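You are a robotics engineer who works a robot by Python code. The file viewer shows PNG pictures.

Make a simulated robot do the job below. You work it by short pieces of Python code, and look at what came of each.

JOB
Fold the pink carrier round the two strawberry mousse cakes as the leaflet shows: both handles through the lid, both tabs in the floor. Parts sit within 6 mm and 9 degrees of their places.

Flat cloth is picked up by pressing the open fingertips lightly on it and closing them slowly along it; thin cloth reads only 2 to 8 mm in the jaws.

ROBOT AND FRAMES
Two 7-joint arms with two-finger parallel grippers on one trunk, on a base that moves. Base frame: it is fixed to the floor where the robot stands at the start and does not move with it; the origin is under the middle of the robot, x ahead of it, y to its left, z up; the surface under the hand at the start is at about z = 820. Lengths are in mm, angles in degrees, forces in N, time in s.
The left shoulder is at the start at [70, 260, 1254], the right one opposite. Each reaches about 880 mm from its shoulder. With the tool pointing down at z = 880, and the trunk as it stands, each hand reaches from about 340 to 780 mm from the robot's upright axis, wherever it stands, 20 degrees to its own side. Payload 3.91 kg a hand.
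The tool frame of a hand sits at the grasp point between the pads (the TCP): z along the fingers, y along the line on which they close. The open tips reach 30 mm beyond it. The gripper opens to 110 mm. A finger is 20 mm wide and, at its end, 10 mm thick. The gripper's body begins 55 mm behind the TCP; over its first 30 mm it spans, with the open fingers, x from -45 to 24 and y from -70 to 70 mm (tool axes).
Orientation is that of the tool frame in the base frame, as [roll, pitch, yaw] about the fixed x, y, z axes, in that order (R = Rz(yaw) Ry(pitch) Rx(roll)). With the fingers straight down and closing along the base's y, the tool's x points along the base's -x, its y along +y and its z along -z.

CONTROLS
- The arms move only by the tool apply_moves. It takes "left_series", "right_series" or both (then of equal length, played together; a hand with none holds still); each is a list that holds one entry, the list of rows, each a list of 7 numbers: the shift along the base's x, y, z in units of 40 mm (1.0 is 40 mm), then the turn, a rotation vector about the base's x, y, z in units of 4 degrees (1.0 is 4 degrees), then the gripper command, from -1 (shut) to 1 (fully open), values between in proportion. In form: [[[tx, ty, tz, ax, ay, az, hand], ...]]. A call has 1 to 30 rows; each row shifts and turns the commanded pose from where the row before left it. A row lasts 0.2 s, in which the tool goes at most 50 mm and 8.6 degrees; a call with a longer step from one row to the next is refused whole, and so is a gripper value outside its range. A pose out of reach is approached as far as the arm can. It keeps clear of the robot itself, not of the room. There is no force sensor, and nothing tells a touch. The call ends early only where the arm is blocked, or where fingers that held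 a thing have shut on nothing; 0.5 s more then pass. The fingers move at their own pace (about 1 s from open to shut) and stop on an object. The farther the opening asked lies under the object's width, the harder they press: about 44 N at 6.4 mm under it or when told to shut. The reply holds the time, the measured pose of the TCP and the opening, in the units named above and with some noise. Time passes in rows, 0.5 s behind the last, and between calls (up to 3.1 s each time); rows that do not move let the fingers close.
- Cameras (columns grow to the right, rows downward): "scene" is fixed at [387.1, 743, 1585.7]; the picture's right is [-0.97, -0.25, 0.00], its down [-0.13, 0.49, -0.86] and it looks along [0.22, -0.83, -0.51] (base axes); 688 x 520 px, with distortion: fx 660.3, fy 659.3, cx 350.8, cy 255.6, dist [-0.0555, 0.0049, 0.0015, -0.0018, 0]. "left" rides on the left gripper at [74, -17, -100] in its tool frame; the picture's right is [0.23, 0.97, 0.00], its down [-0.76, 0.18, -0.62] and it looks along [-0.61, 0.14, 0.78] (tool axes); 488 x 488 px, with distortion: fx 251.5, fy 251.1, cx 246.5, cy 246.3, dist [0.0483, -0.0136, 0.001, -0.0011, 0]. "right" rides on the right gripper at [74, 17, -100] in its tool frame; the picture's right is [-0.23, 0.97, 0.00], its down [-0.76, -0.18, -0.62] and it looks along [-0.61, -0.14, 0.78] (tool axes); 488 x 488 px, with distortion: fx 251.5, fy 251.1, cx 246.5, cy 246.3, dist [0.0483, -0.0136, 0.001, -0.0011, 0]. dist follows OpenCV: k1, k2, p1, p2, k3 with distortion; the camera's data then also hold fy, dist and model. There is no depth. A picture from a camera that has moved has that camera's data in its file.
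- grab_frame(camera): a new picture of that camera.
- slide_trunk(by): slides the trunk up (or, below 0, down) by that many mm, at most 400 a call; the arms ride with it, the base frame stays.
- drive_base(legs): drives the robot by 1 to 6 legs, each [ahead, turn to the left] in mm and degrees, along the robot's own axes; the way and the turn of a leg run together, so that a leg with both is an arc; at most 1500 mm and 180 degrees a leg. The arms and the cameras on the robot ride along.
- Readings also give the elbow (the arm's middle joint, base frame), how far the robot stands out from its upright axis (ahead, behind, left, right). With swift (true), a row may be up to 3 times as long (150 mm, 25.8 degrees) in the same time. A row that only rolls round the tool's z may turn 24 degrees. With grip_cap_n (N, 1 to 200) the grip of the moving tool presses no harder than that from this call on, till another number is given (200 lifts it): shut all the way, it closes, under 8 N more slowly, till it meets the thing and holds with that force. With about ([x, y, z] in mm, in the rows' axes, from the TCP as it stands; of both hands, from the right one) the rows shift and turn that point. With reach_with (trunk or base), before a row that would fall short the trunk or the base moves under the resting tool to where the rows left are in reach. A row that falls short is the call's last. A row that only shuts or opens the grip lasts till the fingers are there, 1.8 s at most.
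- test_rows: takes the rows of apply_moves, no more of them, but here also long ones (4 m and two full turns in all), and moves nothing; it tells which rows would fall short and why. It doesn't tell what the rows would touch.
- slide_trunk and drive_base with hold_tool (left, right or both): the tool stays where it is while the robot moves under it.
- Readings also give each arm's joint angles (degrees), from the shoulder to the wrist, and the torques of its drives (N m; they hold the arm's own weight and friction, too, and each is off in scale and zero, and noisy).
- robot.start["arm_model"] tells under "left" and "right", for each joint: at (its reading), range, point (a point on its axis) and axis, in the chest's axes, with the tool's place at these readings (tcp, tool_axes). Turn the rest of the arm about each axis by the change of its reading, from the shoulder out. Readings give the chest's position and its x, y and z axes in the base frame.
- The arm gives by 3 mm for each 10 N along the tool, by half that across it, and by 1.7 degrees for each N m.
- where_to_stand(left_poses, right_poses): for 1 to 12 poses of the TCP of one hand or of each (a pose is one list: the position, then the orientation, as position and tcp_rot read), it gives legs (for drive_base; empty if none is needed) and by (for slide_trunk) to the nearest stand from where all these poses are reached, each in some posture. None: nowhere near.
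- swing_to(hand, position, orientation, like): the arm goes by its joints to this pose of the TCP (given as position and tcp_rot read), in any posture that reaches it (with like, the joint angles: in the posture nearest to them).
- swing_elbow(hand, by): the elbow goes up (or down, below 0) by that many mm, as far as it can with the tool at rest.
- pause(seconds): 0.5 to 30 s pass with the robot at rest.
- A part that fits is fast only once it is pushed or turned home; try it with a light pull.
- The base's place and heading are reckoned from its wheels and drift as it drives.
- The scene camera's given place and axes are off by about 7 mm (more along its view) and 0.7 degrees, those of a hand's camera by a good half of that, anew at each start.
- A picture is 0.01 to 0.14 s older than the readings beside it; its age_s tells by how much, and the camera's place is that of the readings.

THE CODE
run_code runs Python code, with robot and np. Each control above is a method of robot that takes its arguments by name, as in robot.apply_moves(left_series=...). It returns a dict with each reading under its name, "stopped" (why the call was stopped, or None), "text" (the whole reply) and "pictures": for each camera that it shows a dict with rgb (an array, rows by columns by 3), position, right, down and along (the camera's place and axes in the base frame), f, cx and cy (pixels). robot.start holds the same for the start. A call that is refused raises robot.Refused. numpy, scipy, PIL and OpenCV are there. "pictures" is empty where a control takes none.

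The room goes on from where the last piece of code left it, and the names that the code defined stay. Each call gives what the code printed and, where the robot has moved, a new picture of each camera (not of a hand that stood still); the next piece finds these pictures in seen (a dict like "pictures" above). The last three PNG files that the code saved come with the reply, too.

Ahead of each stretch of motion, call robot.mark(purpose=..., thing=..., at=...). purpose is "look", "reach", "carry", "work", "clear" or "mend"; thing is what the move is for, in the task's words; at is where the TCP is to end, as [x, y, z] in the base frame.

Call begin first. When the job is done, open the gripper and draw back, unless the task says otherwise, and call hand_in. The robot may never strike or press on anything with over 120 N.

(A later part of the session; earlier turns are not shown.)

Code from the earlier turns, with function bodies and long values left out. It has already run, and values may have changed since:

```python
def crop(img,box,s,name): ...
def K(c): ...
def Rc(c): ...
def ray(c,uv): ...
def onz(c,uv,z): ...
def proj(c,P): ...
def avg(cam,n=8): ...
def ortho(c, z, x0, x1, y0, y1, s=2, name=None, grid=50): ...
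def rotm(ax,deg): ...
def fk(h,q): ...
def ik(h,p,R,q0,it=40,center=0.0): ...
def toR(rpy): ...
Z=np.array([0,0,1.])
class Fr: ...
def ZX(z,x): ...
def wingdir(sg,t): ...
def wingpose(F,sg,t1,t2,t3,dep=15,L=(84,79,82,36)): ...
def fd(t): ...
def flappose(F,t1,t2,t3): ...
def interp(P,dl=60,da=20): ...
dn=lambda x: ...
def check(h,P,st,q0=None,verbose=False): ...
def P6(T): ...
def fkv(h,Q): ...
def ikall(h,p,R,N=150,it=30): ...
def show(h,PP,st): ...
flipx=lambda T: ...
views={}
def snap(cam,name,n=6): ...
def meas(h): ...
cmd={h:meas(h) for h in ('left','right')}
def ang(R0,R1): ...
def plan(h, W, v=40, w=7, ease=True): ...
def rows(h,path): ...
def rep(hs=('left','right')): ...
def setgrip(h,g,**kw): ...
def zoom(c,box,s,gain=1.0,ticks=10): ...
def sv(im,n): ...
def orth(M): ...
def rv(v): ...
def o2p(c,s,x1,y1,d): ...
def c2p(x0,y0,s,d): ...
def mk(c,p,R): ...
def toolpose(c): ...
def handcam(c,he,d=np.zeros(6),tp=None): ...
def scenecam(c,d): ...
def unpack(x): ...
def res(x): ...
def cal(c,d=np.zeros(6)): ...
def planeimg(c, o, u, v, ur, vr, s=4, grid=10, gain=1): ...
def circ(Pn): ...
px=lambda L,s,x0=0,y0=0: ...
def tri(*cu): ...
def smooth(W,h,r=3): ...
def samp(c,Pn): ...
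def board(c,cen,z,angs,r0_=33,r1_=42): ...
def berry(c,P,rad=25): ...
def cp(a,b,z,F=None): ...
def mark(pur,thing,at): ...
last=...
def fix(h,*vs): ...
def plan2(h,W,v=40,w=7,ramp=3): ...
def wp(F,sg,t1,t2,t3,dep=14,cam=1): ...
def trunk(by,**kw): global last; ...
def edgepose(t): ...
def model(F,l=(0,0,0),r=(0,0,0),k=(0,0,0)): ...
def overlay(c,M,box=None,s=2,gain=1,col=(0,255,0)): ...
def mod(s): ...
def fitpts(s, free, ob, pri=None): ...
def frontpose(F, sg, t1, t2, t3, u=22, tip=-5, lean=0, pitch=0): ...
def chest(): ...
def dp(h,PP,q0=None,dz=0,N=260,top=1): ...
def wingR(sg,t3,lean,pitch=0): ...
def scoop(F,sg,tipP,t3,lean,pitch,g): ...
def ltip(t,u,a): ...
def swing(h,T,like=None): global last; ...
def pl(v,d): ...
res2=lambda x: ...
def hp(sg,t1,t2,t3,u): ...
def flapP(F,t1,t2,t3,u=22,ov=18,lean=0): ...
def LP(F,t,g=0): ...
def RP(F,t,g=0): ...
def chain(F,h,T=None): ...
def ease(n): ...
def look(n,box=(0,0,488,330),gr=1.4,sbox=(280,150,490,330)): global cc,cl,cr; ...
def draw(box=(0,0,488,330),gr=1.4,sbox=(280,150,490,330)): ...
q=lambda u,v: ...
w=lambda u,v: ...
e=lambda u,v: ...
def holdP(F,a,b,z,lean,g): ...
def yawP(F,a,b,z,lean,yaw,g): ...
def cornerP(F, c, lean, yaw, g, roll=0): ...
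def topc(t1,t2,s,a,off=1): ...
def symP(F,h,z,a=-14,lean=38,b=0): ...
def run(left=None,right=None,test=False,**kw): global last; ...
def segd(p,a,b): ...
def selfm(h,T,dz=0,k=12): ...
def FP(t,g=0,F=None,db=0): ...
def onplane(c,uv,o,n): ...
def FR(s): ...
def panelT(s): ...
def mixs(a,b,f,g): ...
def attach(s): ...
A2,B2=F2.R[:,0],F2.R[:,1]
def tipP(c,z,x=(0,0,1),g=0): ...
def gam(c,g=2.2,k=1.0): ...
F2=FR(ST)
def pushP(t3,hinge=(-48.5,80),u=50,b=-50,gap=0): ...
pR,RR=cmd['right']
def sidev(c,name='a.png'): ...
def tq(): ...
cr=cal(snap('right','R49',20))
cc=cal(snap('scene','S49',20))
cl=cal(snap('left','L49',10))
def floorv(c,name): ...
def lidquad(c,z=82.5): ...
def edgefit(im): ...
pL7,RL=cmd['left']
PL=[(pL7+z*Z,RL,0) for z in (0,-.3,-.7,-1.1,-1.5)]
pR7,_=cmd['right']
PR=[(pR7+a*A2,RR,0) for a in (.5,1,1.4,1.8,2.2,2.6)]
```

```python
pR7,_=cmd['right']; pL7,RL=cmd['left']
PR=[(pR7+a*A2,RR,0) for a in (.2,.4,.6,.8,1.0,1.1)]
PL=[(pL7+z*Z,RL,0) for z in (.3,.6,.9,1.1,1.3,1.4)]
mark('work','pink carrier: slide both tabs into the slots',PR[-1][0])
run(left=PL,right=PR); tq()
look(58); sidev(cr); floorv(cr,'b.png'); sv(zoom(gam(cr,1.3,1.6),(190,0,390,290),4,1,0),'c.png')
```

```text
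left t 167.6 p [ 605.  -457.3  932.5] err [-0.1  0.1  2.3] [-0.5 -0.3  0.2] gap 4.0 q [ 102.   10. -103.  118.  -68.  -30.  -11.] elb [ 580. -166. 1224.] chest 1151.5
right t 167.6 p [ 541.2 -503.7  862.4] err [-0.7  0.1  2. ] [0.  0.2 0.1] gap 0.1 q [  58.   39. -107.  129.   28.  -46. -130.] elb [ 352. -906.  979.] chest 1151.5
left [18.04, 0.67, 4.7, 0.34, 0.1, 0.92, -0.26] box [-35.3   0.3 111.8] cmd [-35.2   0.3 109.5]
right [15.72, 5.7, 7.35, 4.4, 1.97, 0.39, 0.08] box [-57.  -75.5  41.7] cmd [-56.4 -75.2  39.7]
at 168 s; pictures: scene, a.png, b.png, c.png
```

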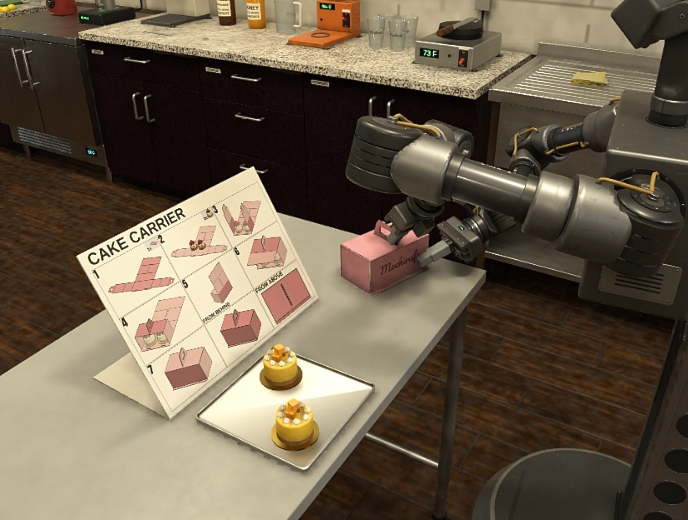

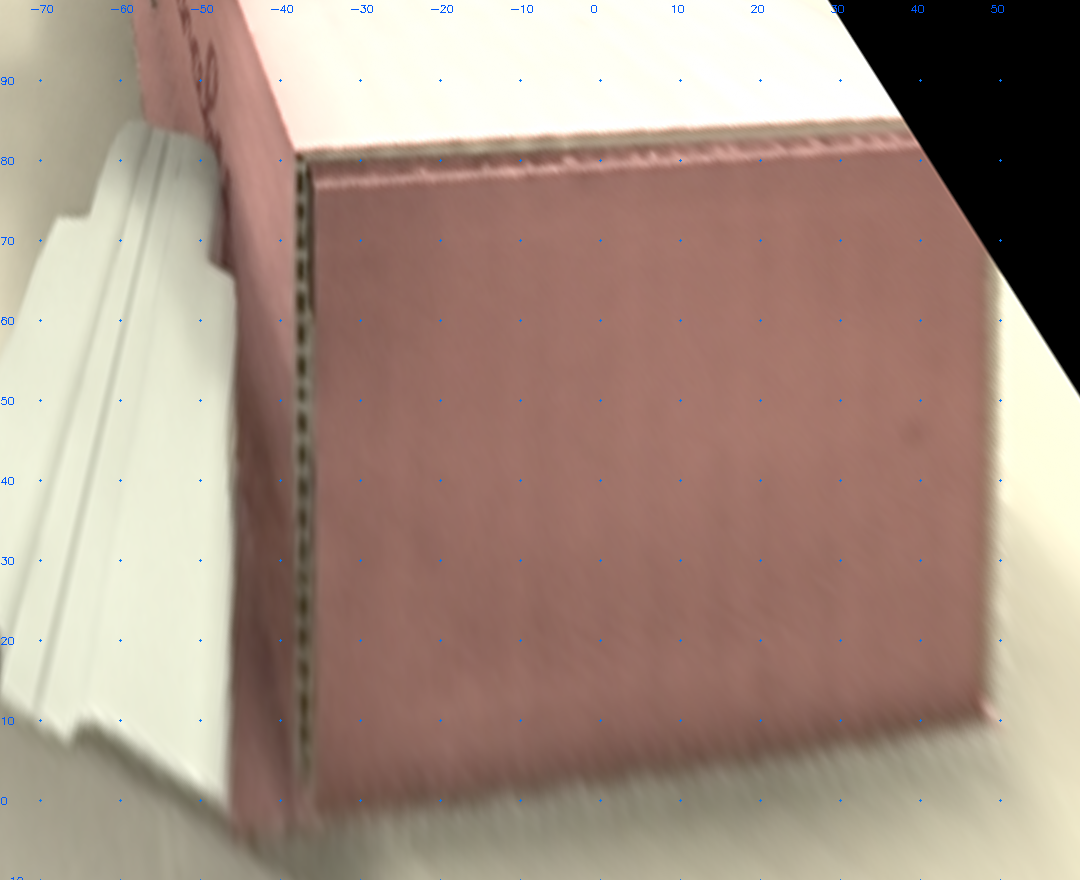

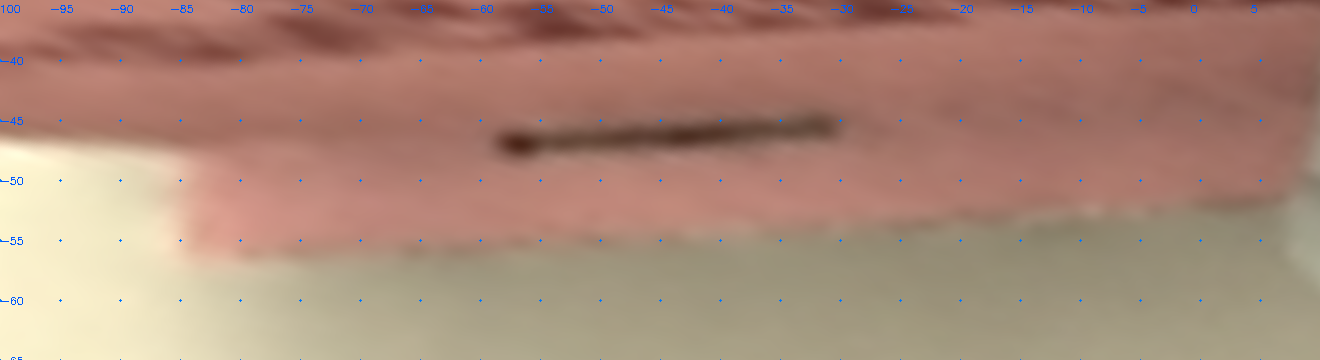

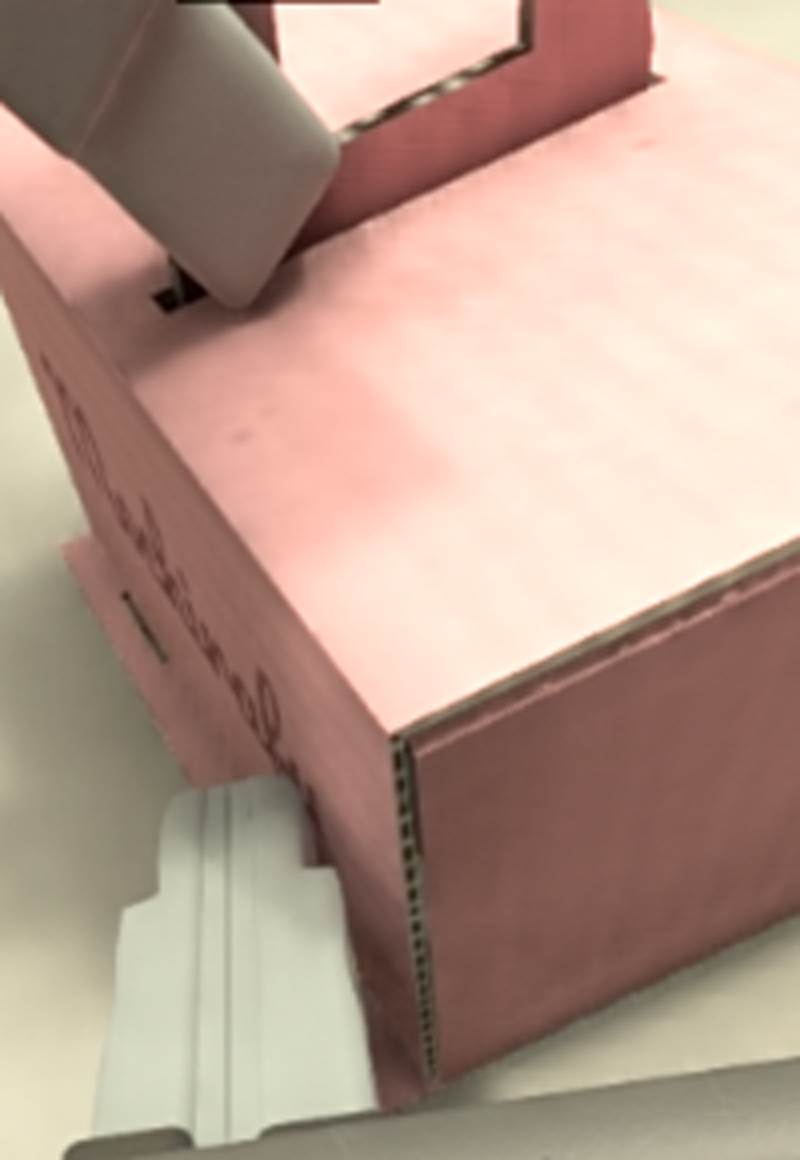

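```python
pR7,_=cmd['right']; pL7,RL=cmd['left']
PR=[(pR7+a*A2+z*Z,RR,0) for a,z in ((-.3,0),(-.7,-.2),(-1.1,-.4),(-1.4,-.6),(-1.6,-.8),(-1.7,-.9))]
PL=[(pL7+z*Z,RL,0) for z in (-.3,-.8,-1.5,-2.2,-2.8,-3.2)]
mark('work','pink carrier: press both tabs home',PL[-1][0])
run(left=PL,right=PR); tq()
look(59); sidev(cr); floorv(cr,'b.png'); sv(zoom(gam(cr,1.3,1.6),(190,0,390,290),4,1,0),'c.png')
```

```text
left t 169.3 p [ 604.9 -458.3  933.5] err [-0.2 -0.9  6.5] [-0.6 -0.3  0. ] gap 4.1 q [ 102.   10. -103.  118.  -68.  -30.  -11.] elb [ 578. -165. 1226.] chest 1151.5
right t 169.3 p [ 540.1 -503.4  861.3] err [-0.5 -0.6  1.8] [0.1 0.1 0. ] gap 0.1 q [  57.   38. -107.  129.   28.  -46. -131.] elb [ 350. -906.  974.] chest 1151.5
left [16.53, 0.77, 3.93, 0.49, 0.22, 1.26, -0.34] box [-34.8  -0.5 112.8] cmd [-35.2   0.3 106.3]
right [13.97, 4.49, 6.69, 4.58, 1.42, 0.62, 0.07] box [-58.1 -76.   40.6] cmd [-58.1 -75.2  38.8]
at 169 s; pictures: scene, a.png, b.png, c.png
```

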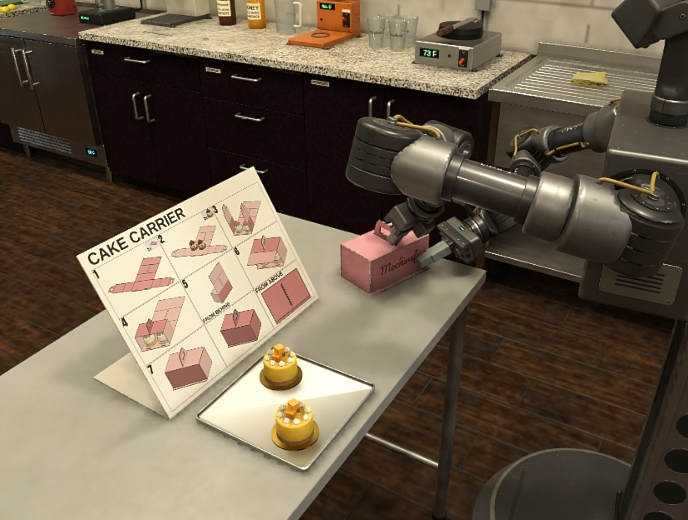

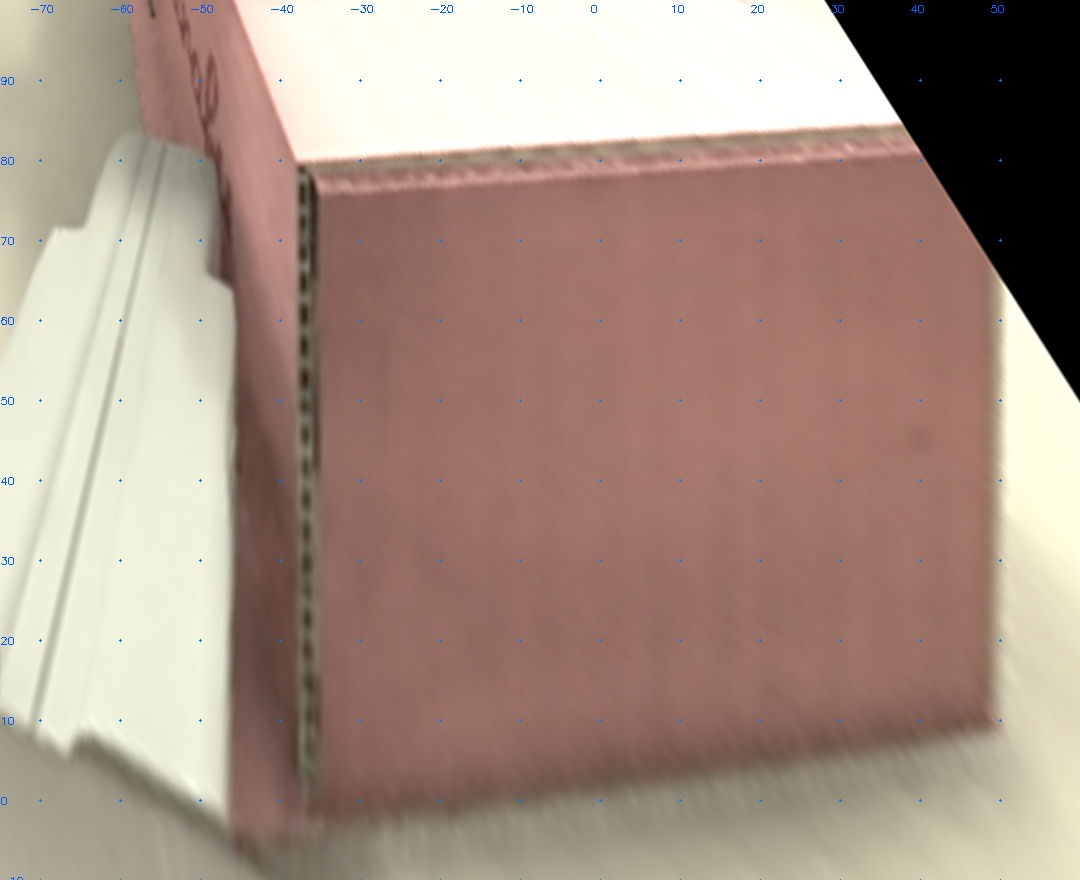

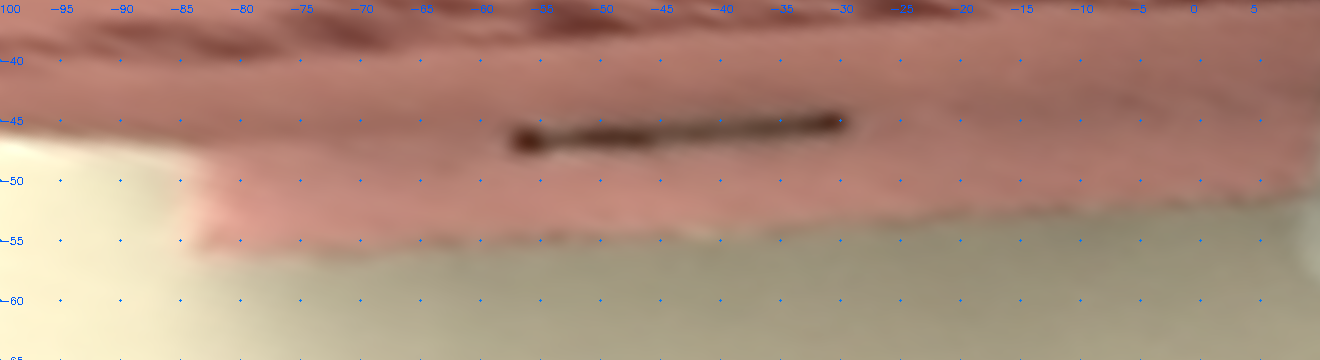

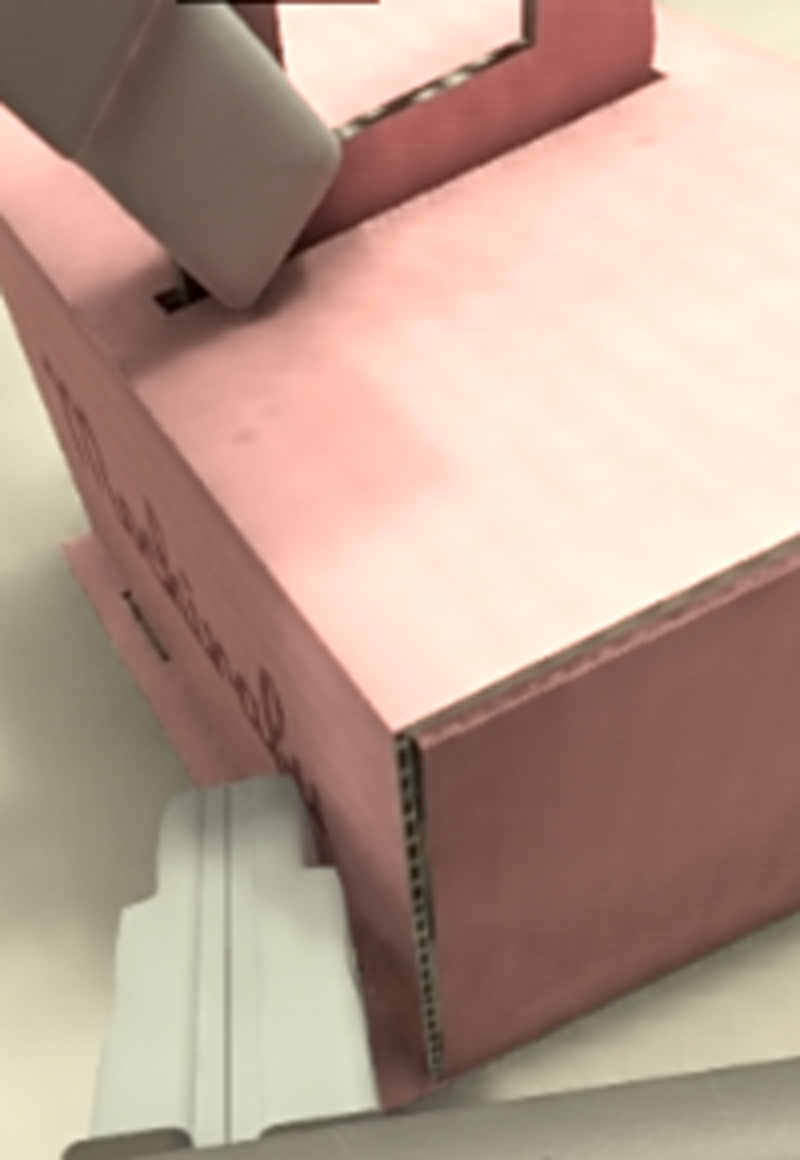

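```python
pR7,_=cmd['right']; pL7,RL=cmd['left']
PR=[(pR7+a*A2,RR,0) for a in (-1.5,-3,-4,-4.5,-4.5,-4.5,-4.5,-4.5)]
PL=[(pL7+z*Z,RL,g) for z,g in ((0.3,0),(1.2,0),(2.4,0),(3.6,0),(3.6,16),(5,16),(7.5,16),(9.5,16))]
mark('clear','pink carrier: let go and see that it holds',PL[-1][0])
run(left=PL,right=PR); tq()
look(60); sidev(cr); floorv(cr,'b.png'); sv(zoom(gam(cr,1.3,1.6),(190,0,390,290),4,1,0),'c.png')
```

```text
left t 171.4 p [ 603.6 -458.4  937.7] err [-1.5 -1.   1.2] [-0.4  0.  -0.1] gap 16.1 q [ 102.   10. -103.  118.  -68.  -29.  -11.] elb [ 582. -164. 1228.] chest 1153.6
right t 171.4 p [ 537.2 -499.8  861.3] err [0.1 0.2 1.8] [0.1 0.1 0.2] gap 0.1 q [  57.   38. -107.  130.   29.  -46. -132.] elb [ 347. -904.  971.] chest 1153.6
left [22.8, 2.0, 7.28, -1.15, 0.38, -0.59, -0.22] box [-35.8  -1.4 117. ] cmd [-35.2   0.3 115.8]
right [13.54, 3.89, 5.91, 5.49, 1.17, 0.82, 0.15] box [-62.6 -74.9  40.6] cmd [-62.6 -75.2  38.8]
at 171 s; pictures: scene, right, left, a.png, b.png, c.png
```

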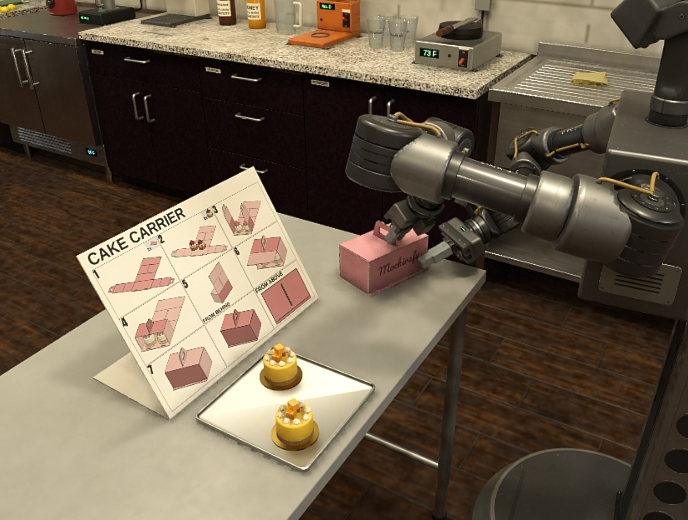

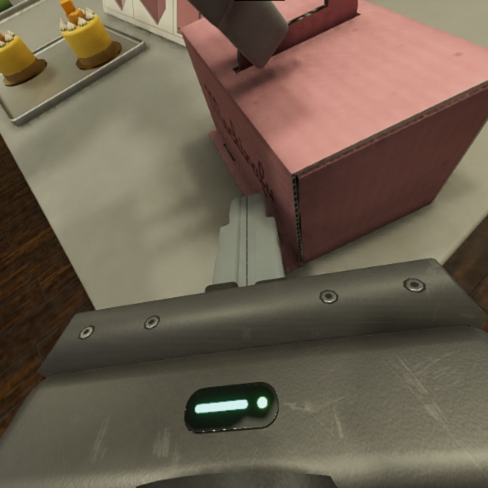

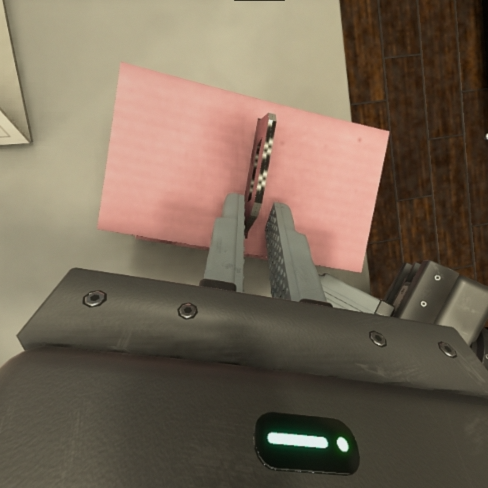

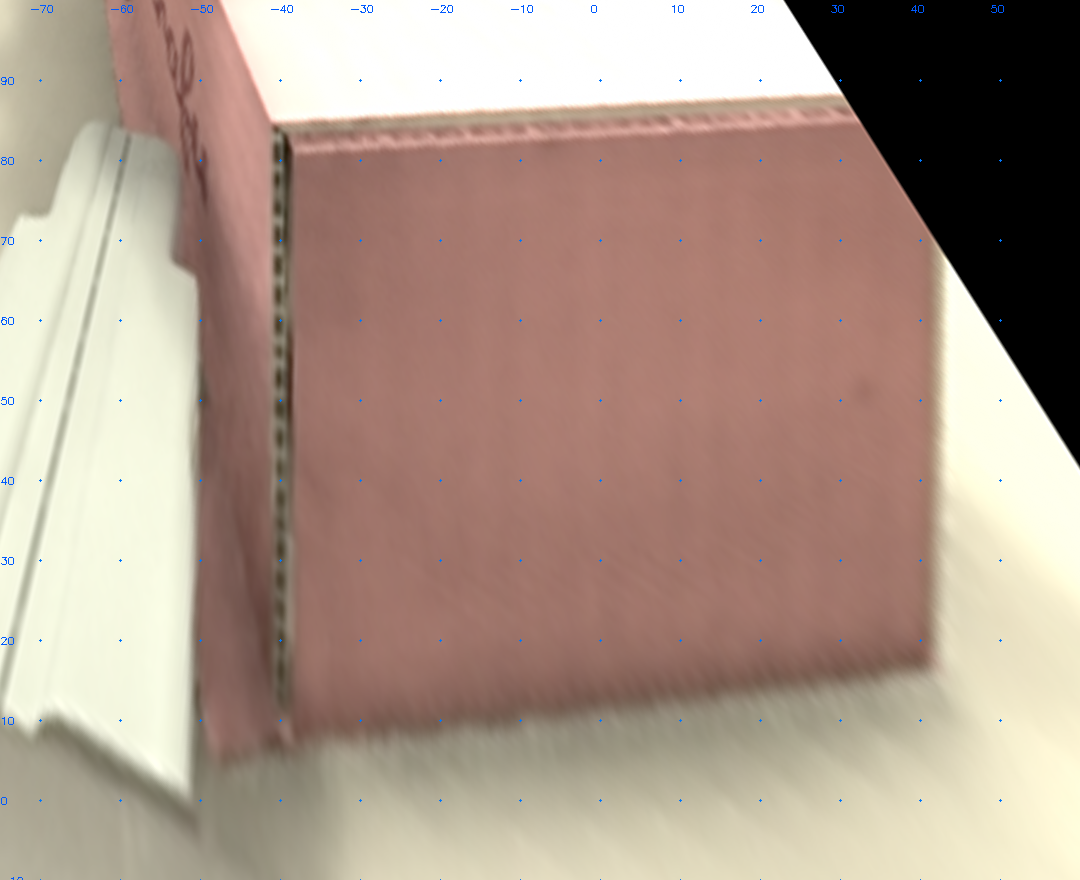

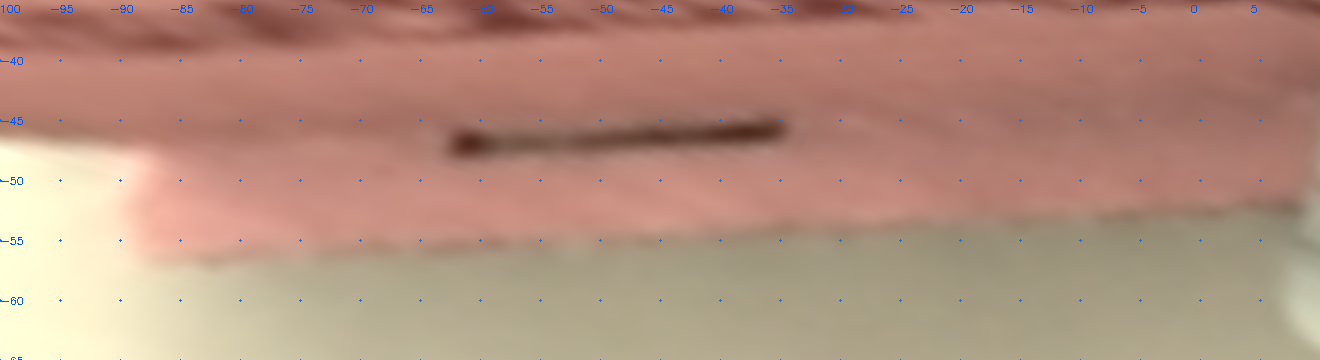

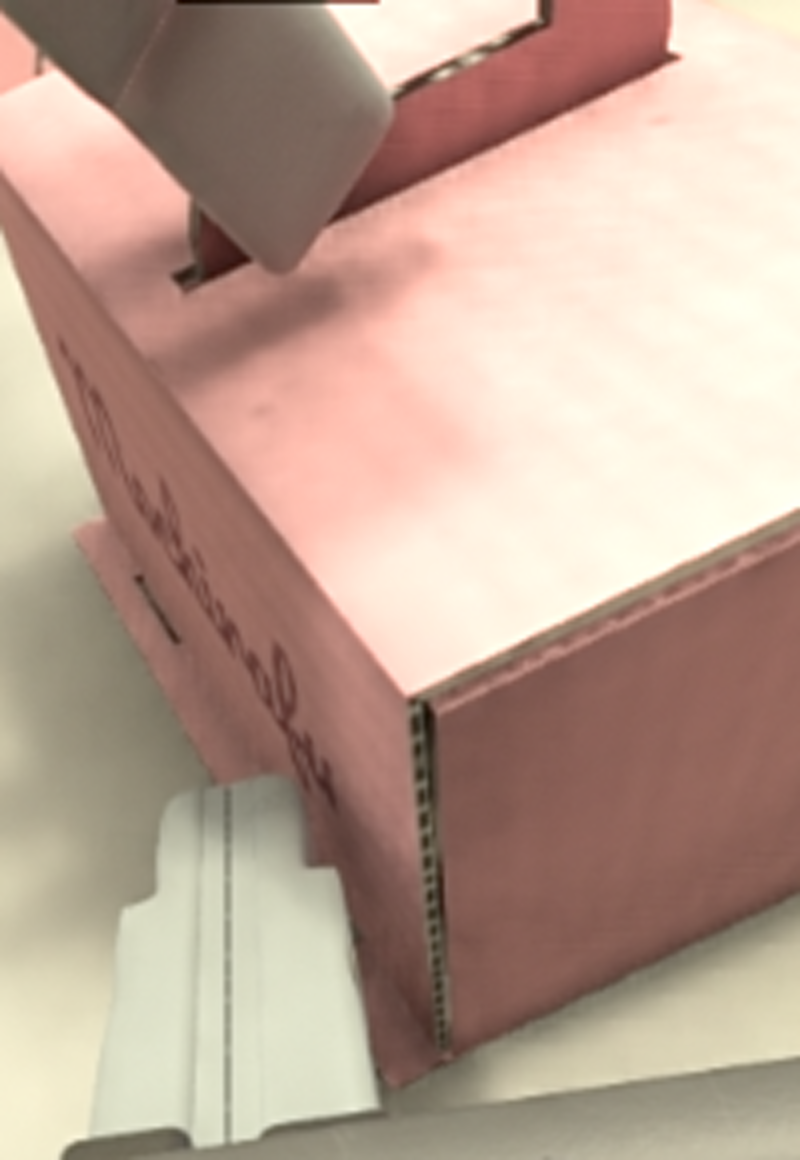

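```python
c60=cal(views['L60'])
for n in (53,59,60):
    c=dict(c60); c['rgb']=views['L%d'%n]['rgb']
    try: print(n,edgefit(lidquad(c)))
    except Exception as e: print(n,e)
look(61); sidev(cr); floorv(cr,'b.png'); sv(zoom(cl,(200,90,310,260),6,1,0),'c.png')
```

```text
53 {'back': (np.float64(53.98), np.float64(2.65)), 'left': (np.float64(87.35), np.float64(2.17)), 'right': (np.float64(-87.39), np.float64(3.44))}
59 {'back': (np.float64(54.71), np.float64(3.24)), 'left': (np.float64(87.72), np.float64(2.87)), 'right': (np.float64(-87.59), np.float64(3.59))}
60 {'back': (np.float64(52.48), np.float64(2.82)), 'left': (np.float64(89.33), np.float64(2.56)), 'right': (np.float64(-81.18), np.float64(2.89))}
at 171 s; pictures: a.png, b.png, c.png
```

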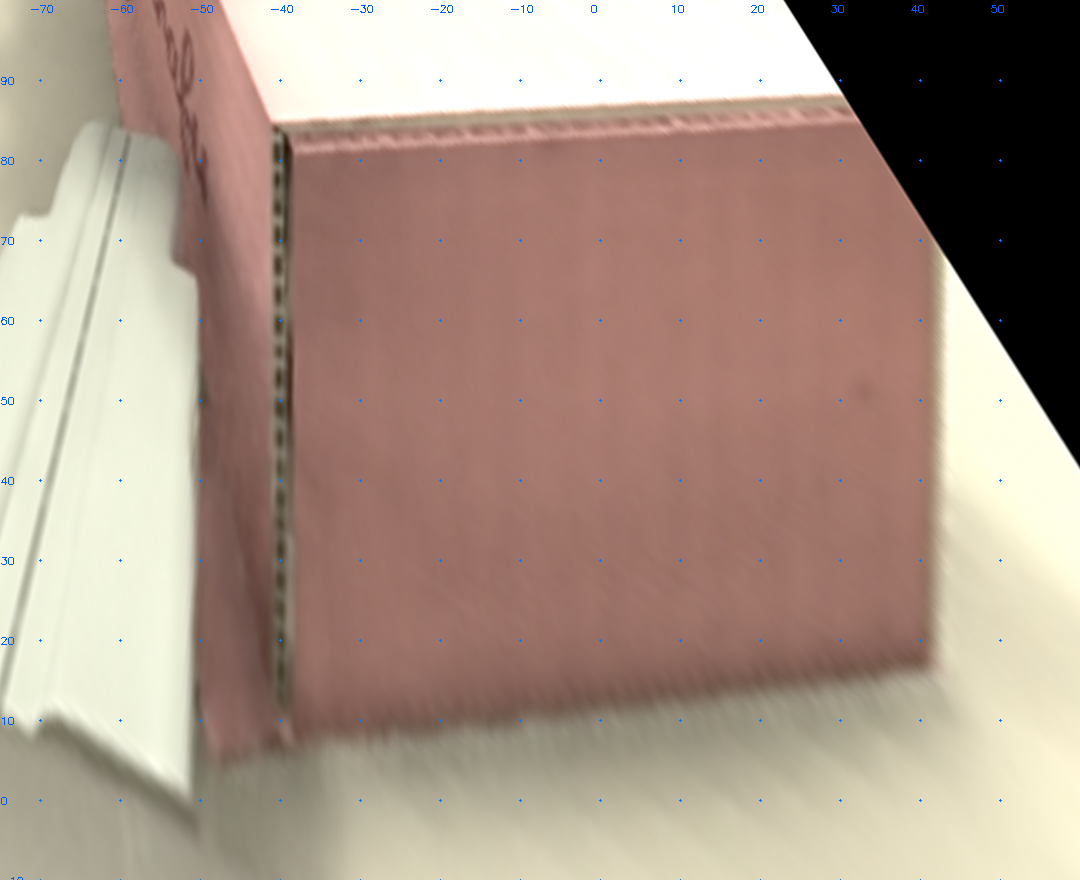

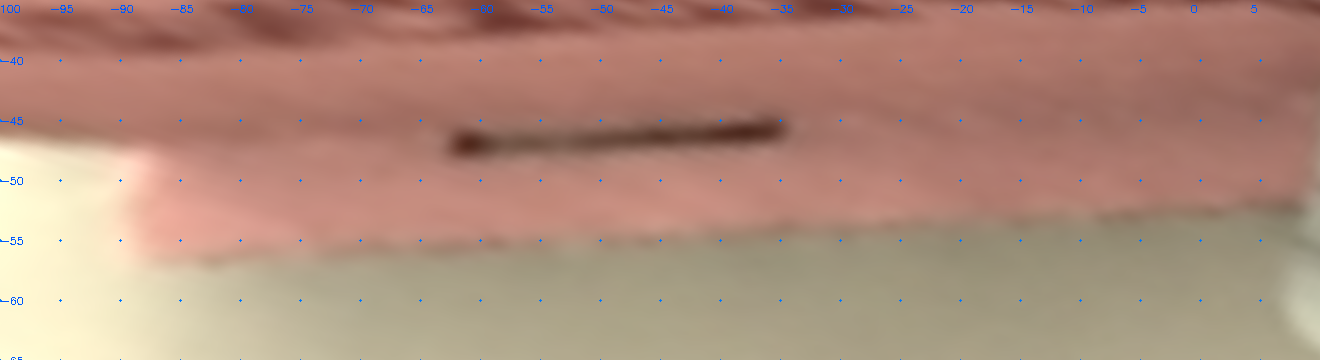

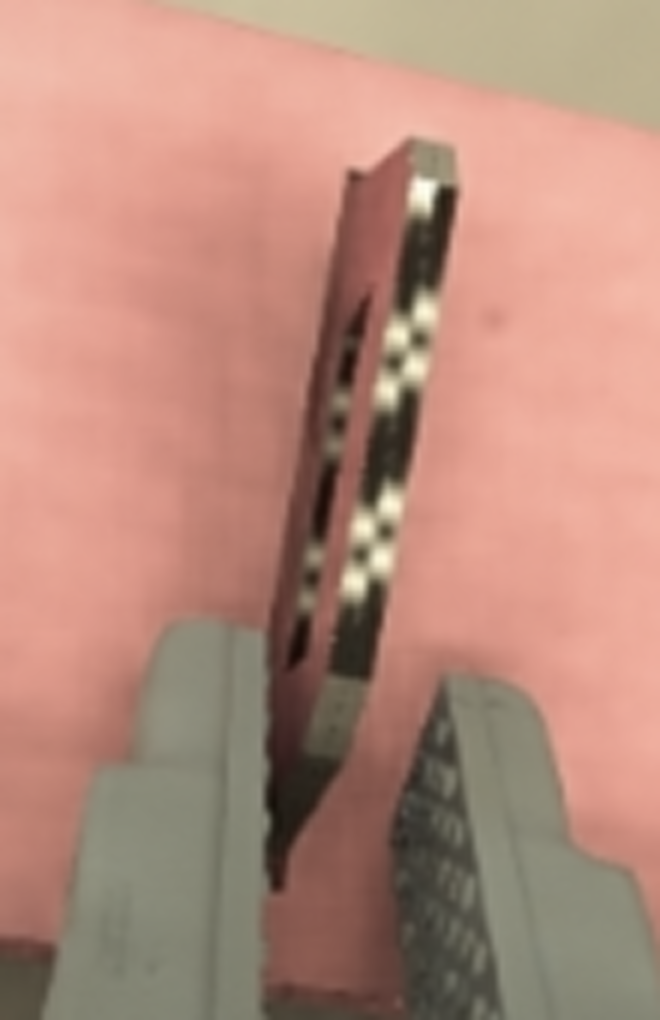

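```python
pL8,RL=cmd['left']; pL9=pL8+3*B2+2*A2
mark('work','pink carrier: light pull on the handles to check that it holds',pL9+6*Z)
run(left=[((pL8+pL9)/2,RL,16),(pL9,RL,16),(pL9,RL,0),(pL9+1.5*Z,RL,0),(pL9+4*Z,RL,0),(pL9+6*Z,RL,0)],grip_cap_n=25); tq()
look(62); sidev(cr); floorv(cr,'b.png'); sv(zoom(cc,(335,205,455,308),7,1.2,0),'c.png')
```

```text
left t 174.0 p [ 608.3 -456.6  942.8] err [-0.2 -0.3  0.3] [-0.2  0.1 -0.1] gap 3.1 q [ 104.   10. -103.  117.  -67.  -28.  -12.] elb [ 579. -161. 1232.] chest 1153.1
left [24.05, 2.14, 8.16, -1.5, 0.44, -0.93, -0.22] box [-33.2   2.9 122.1] cmd [-33.2   3.3 121.8]
right [14.44, 4.46, 6.16, 5.72, 1.16, 0.84, 0.05] box [-62.5 -74.9  40.4] cmd [-62.6 -75.2  38.8]
at 174 s; pictures: scene, left, a.png, b.png, c.png
```

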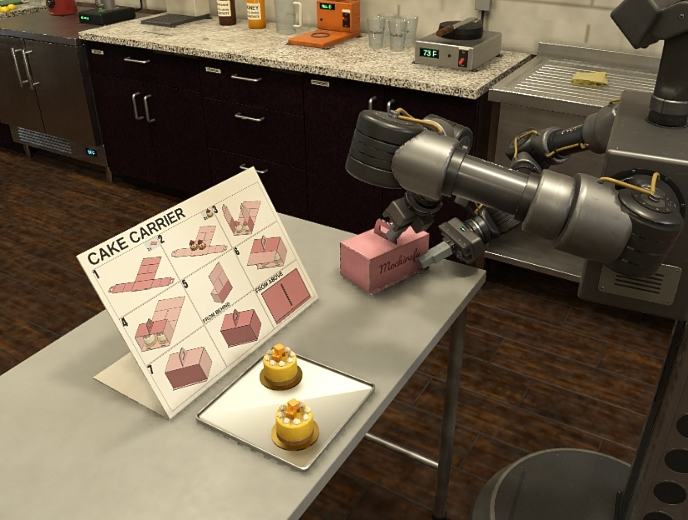

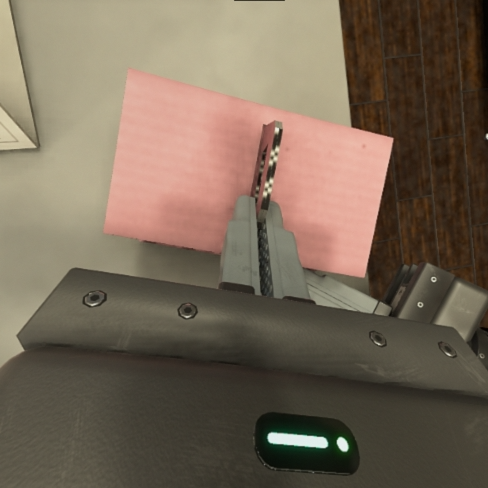

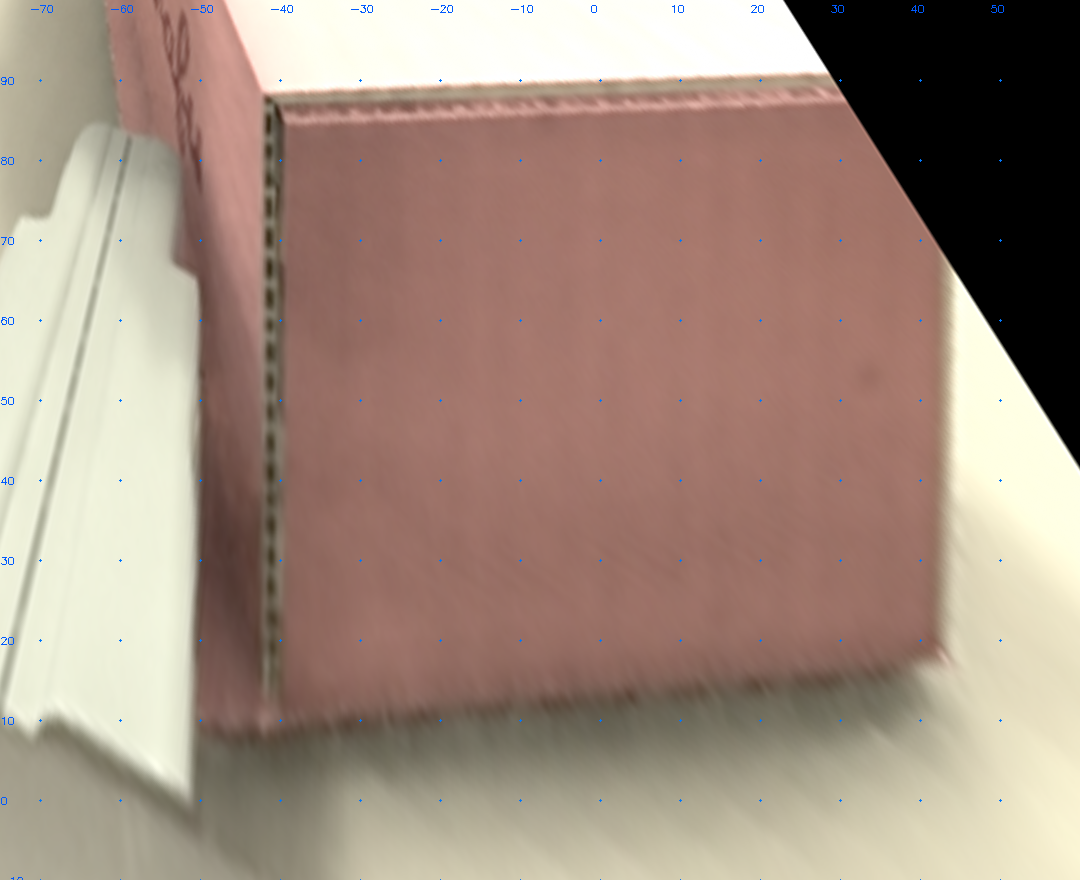

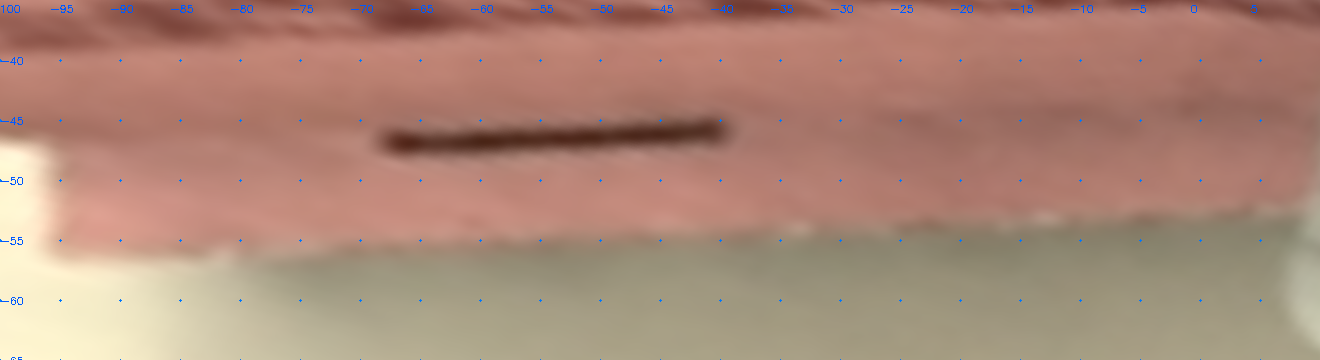

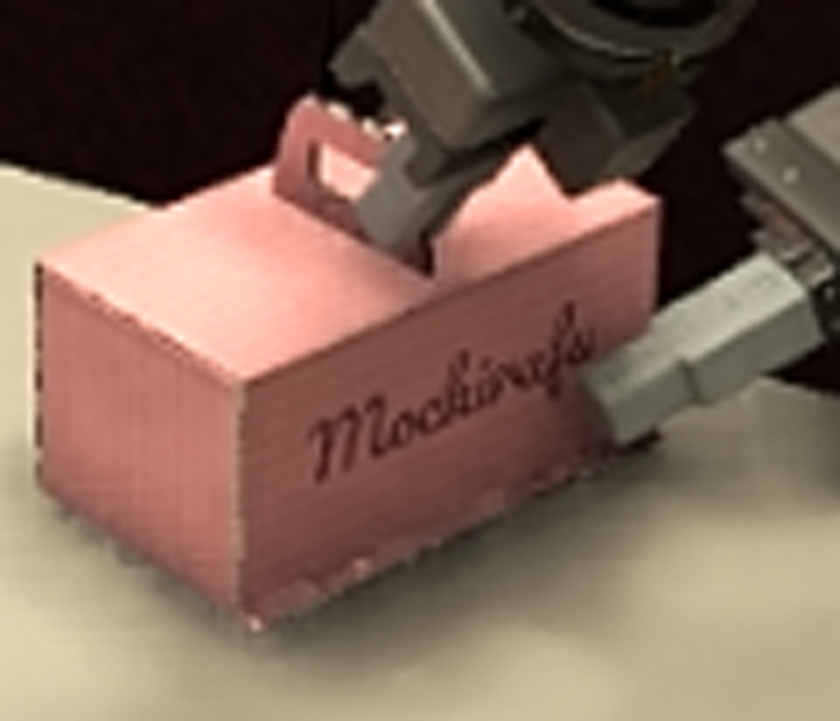

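```python
pLa,RL=cmd['left']; pRa,RR=cmd['right']
down=[(pLa+z*Z,RL,0) for z in (-2,-4.5,-6.2)]; pLb=down[-1][0]
def bez(p0,p1,p2,n):
    s=(1-np.cos(np.pi*np.arange(1,n+1)/n))/2
    return [(1-t)**2*p0+2*t*(1-t)*p1+t*t*p2 for t in s],s
n=10
for offL,offR in (((-70,60,130),(-60,-110,70)),((-40,70,130),(-30,-130,80)),((-20,70,130),(0,-140,90))):
    pts,s=bez(pLb,pLb-90*RL[:,2],pLb+F2.R@np.array(offL,float),n)
    PL=down+[(pLb,RL,36)]+[(p,RL,36+74*t) for p,t in zip(pts,s)]
    pts,s=bez(pRa,pRa+F2.R@np.array([-45,-50,25.]),pRa+F2.R@np.array(offR,float),n)
    PR=[(pRa,RR,0)]*4+[(p,RR,0 if t<.6 else 110*(t-.5)/.5) for p,t in zip(pts,s)]
    print(offL,offR); run(left=PL,right=PR,test=True)
print(last['trunk travel left (down, up)'])
```

```text
(-70, 60, 130) (-60, -110, 70)
14 rows: right hand would fall short: row 10, 11, 12, 13, 14 (row 10: joint 4 at its end (1 is at the shoulder); short by 20.0 mm and 0.0 degrees; the last pose is in reach with the trunk moved by 100.0 mm; with reach_with the robot looks for a place from which the rows are in reach)
(-40, 70, 130) (-30, -130, 80)
14 rows: right hand would fall short: row 10, 11, 12, 13, 14 (row 10: joint 4 at its end (1 is at the shoulder); short by 22.0 mm and 0.0 degrees; the last pose is in reach with the trunk moved by 100.0 mm; with reach_with the robot looks for a place from which the rows are in reach)
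(-20, 70, 130) (0, -140, 90)
14 rows: right hand would fall short: row 10, 11, 12, 13 (row 10: joint 4 at its end (1 is at the shoulder); short by 22.0 mm and 0.0 degrees; the last pose is in reach with the trunk moved by 100.0 mm; with reach_with the robot looks for a place from which the rows are in reach)
[-663.0, 277.0]
at 174 s; pictures: scene
```

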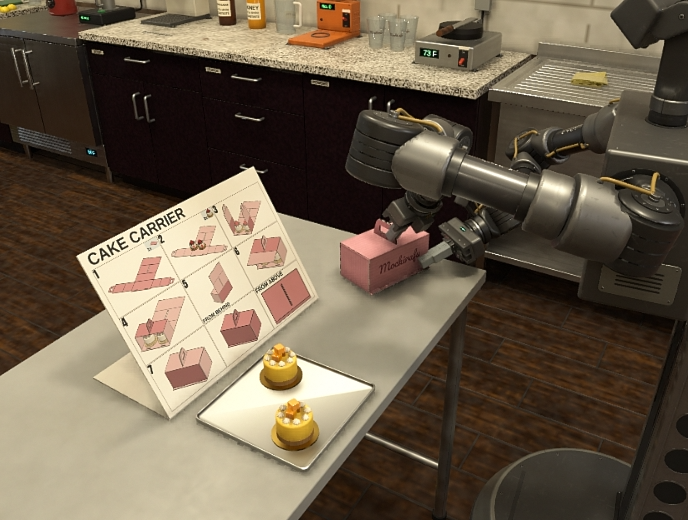

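```python
n=6
pts,s=bez(pLb,pLb-25*RL[:,2],pLb-50*RL[:,2],n)
PL=down+[(pLb,RL,36)]+[(p,RL,36+74*t) for p,t in zip(pts,s)]
pts,s=bez(pRa,pRa+F2.R@np.array([-14,-5,2.]),pRa+F2.R@np.array([-24,-18,8.]),7)
PR=[(p,RR,0) for p in pts]
t=run(left=PL,right=PR,test=True)
if 'short' not in t['text']:
    mark('clear','pink carrier: set it down, let go and draw back',PL[-1][0])
    run(left=PL,right=PR); tq()
    look(63); sv(zoom(gam(cr,1.3,1.6),(190,0,488,300),4,1,0),'a.png'); sv(planeimg(gam(cr,1.2,2.2),F2.O+1*Z,-B2,A2,(-100,100),(-65,-30),s=8,grid=10),'b.png'); sv(zoom(cc,(335,195,465,308),7,1.2,0),'c.png')
```

```text
10 rows: every row is in reach
left t 176.4 p [ 584.7 -438.8  977.8] err [-0.6  0.6  0.5] [-0.4 -0.1 -0.1] gap 110.0 q [ 110.   11. -103.  125.  -69.  -24.   -4.] elb [ 570. -154. 1274.] chest 1153.6
right t 176.4 p [ 508.  -500.2  868.8] err [ 0.9 -0.8  1.3] [0.1 0.1 0.2] gap 0.1 q [  51.   39. -105.  135.   35.  -49. -142.] elb [ 327. -902.  947.] chest 1153.6
left [20.92, 2.17, 6.76, -2.36, 0.3, -0.61, -0.28] box [-62.7   2.4 157.1] cmd [-61.9   2.3 156.6]
right [12.41, 4.49, 5.42, 6.16, 0.86, 0.89, 0.15] box [-85.4 -93.2  48.1] cmd [-86.6 -93.2  46.8]
at 176 s; pictures: scene, right, left, a.png, b.png, c.png
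```

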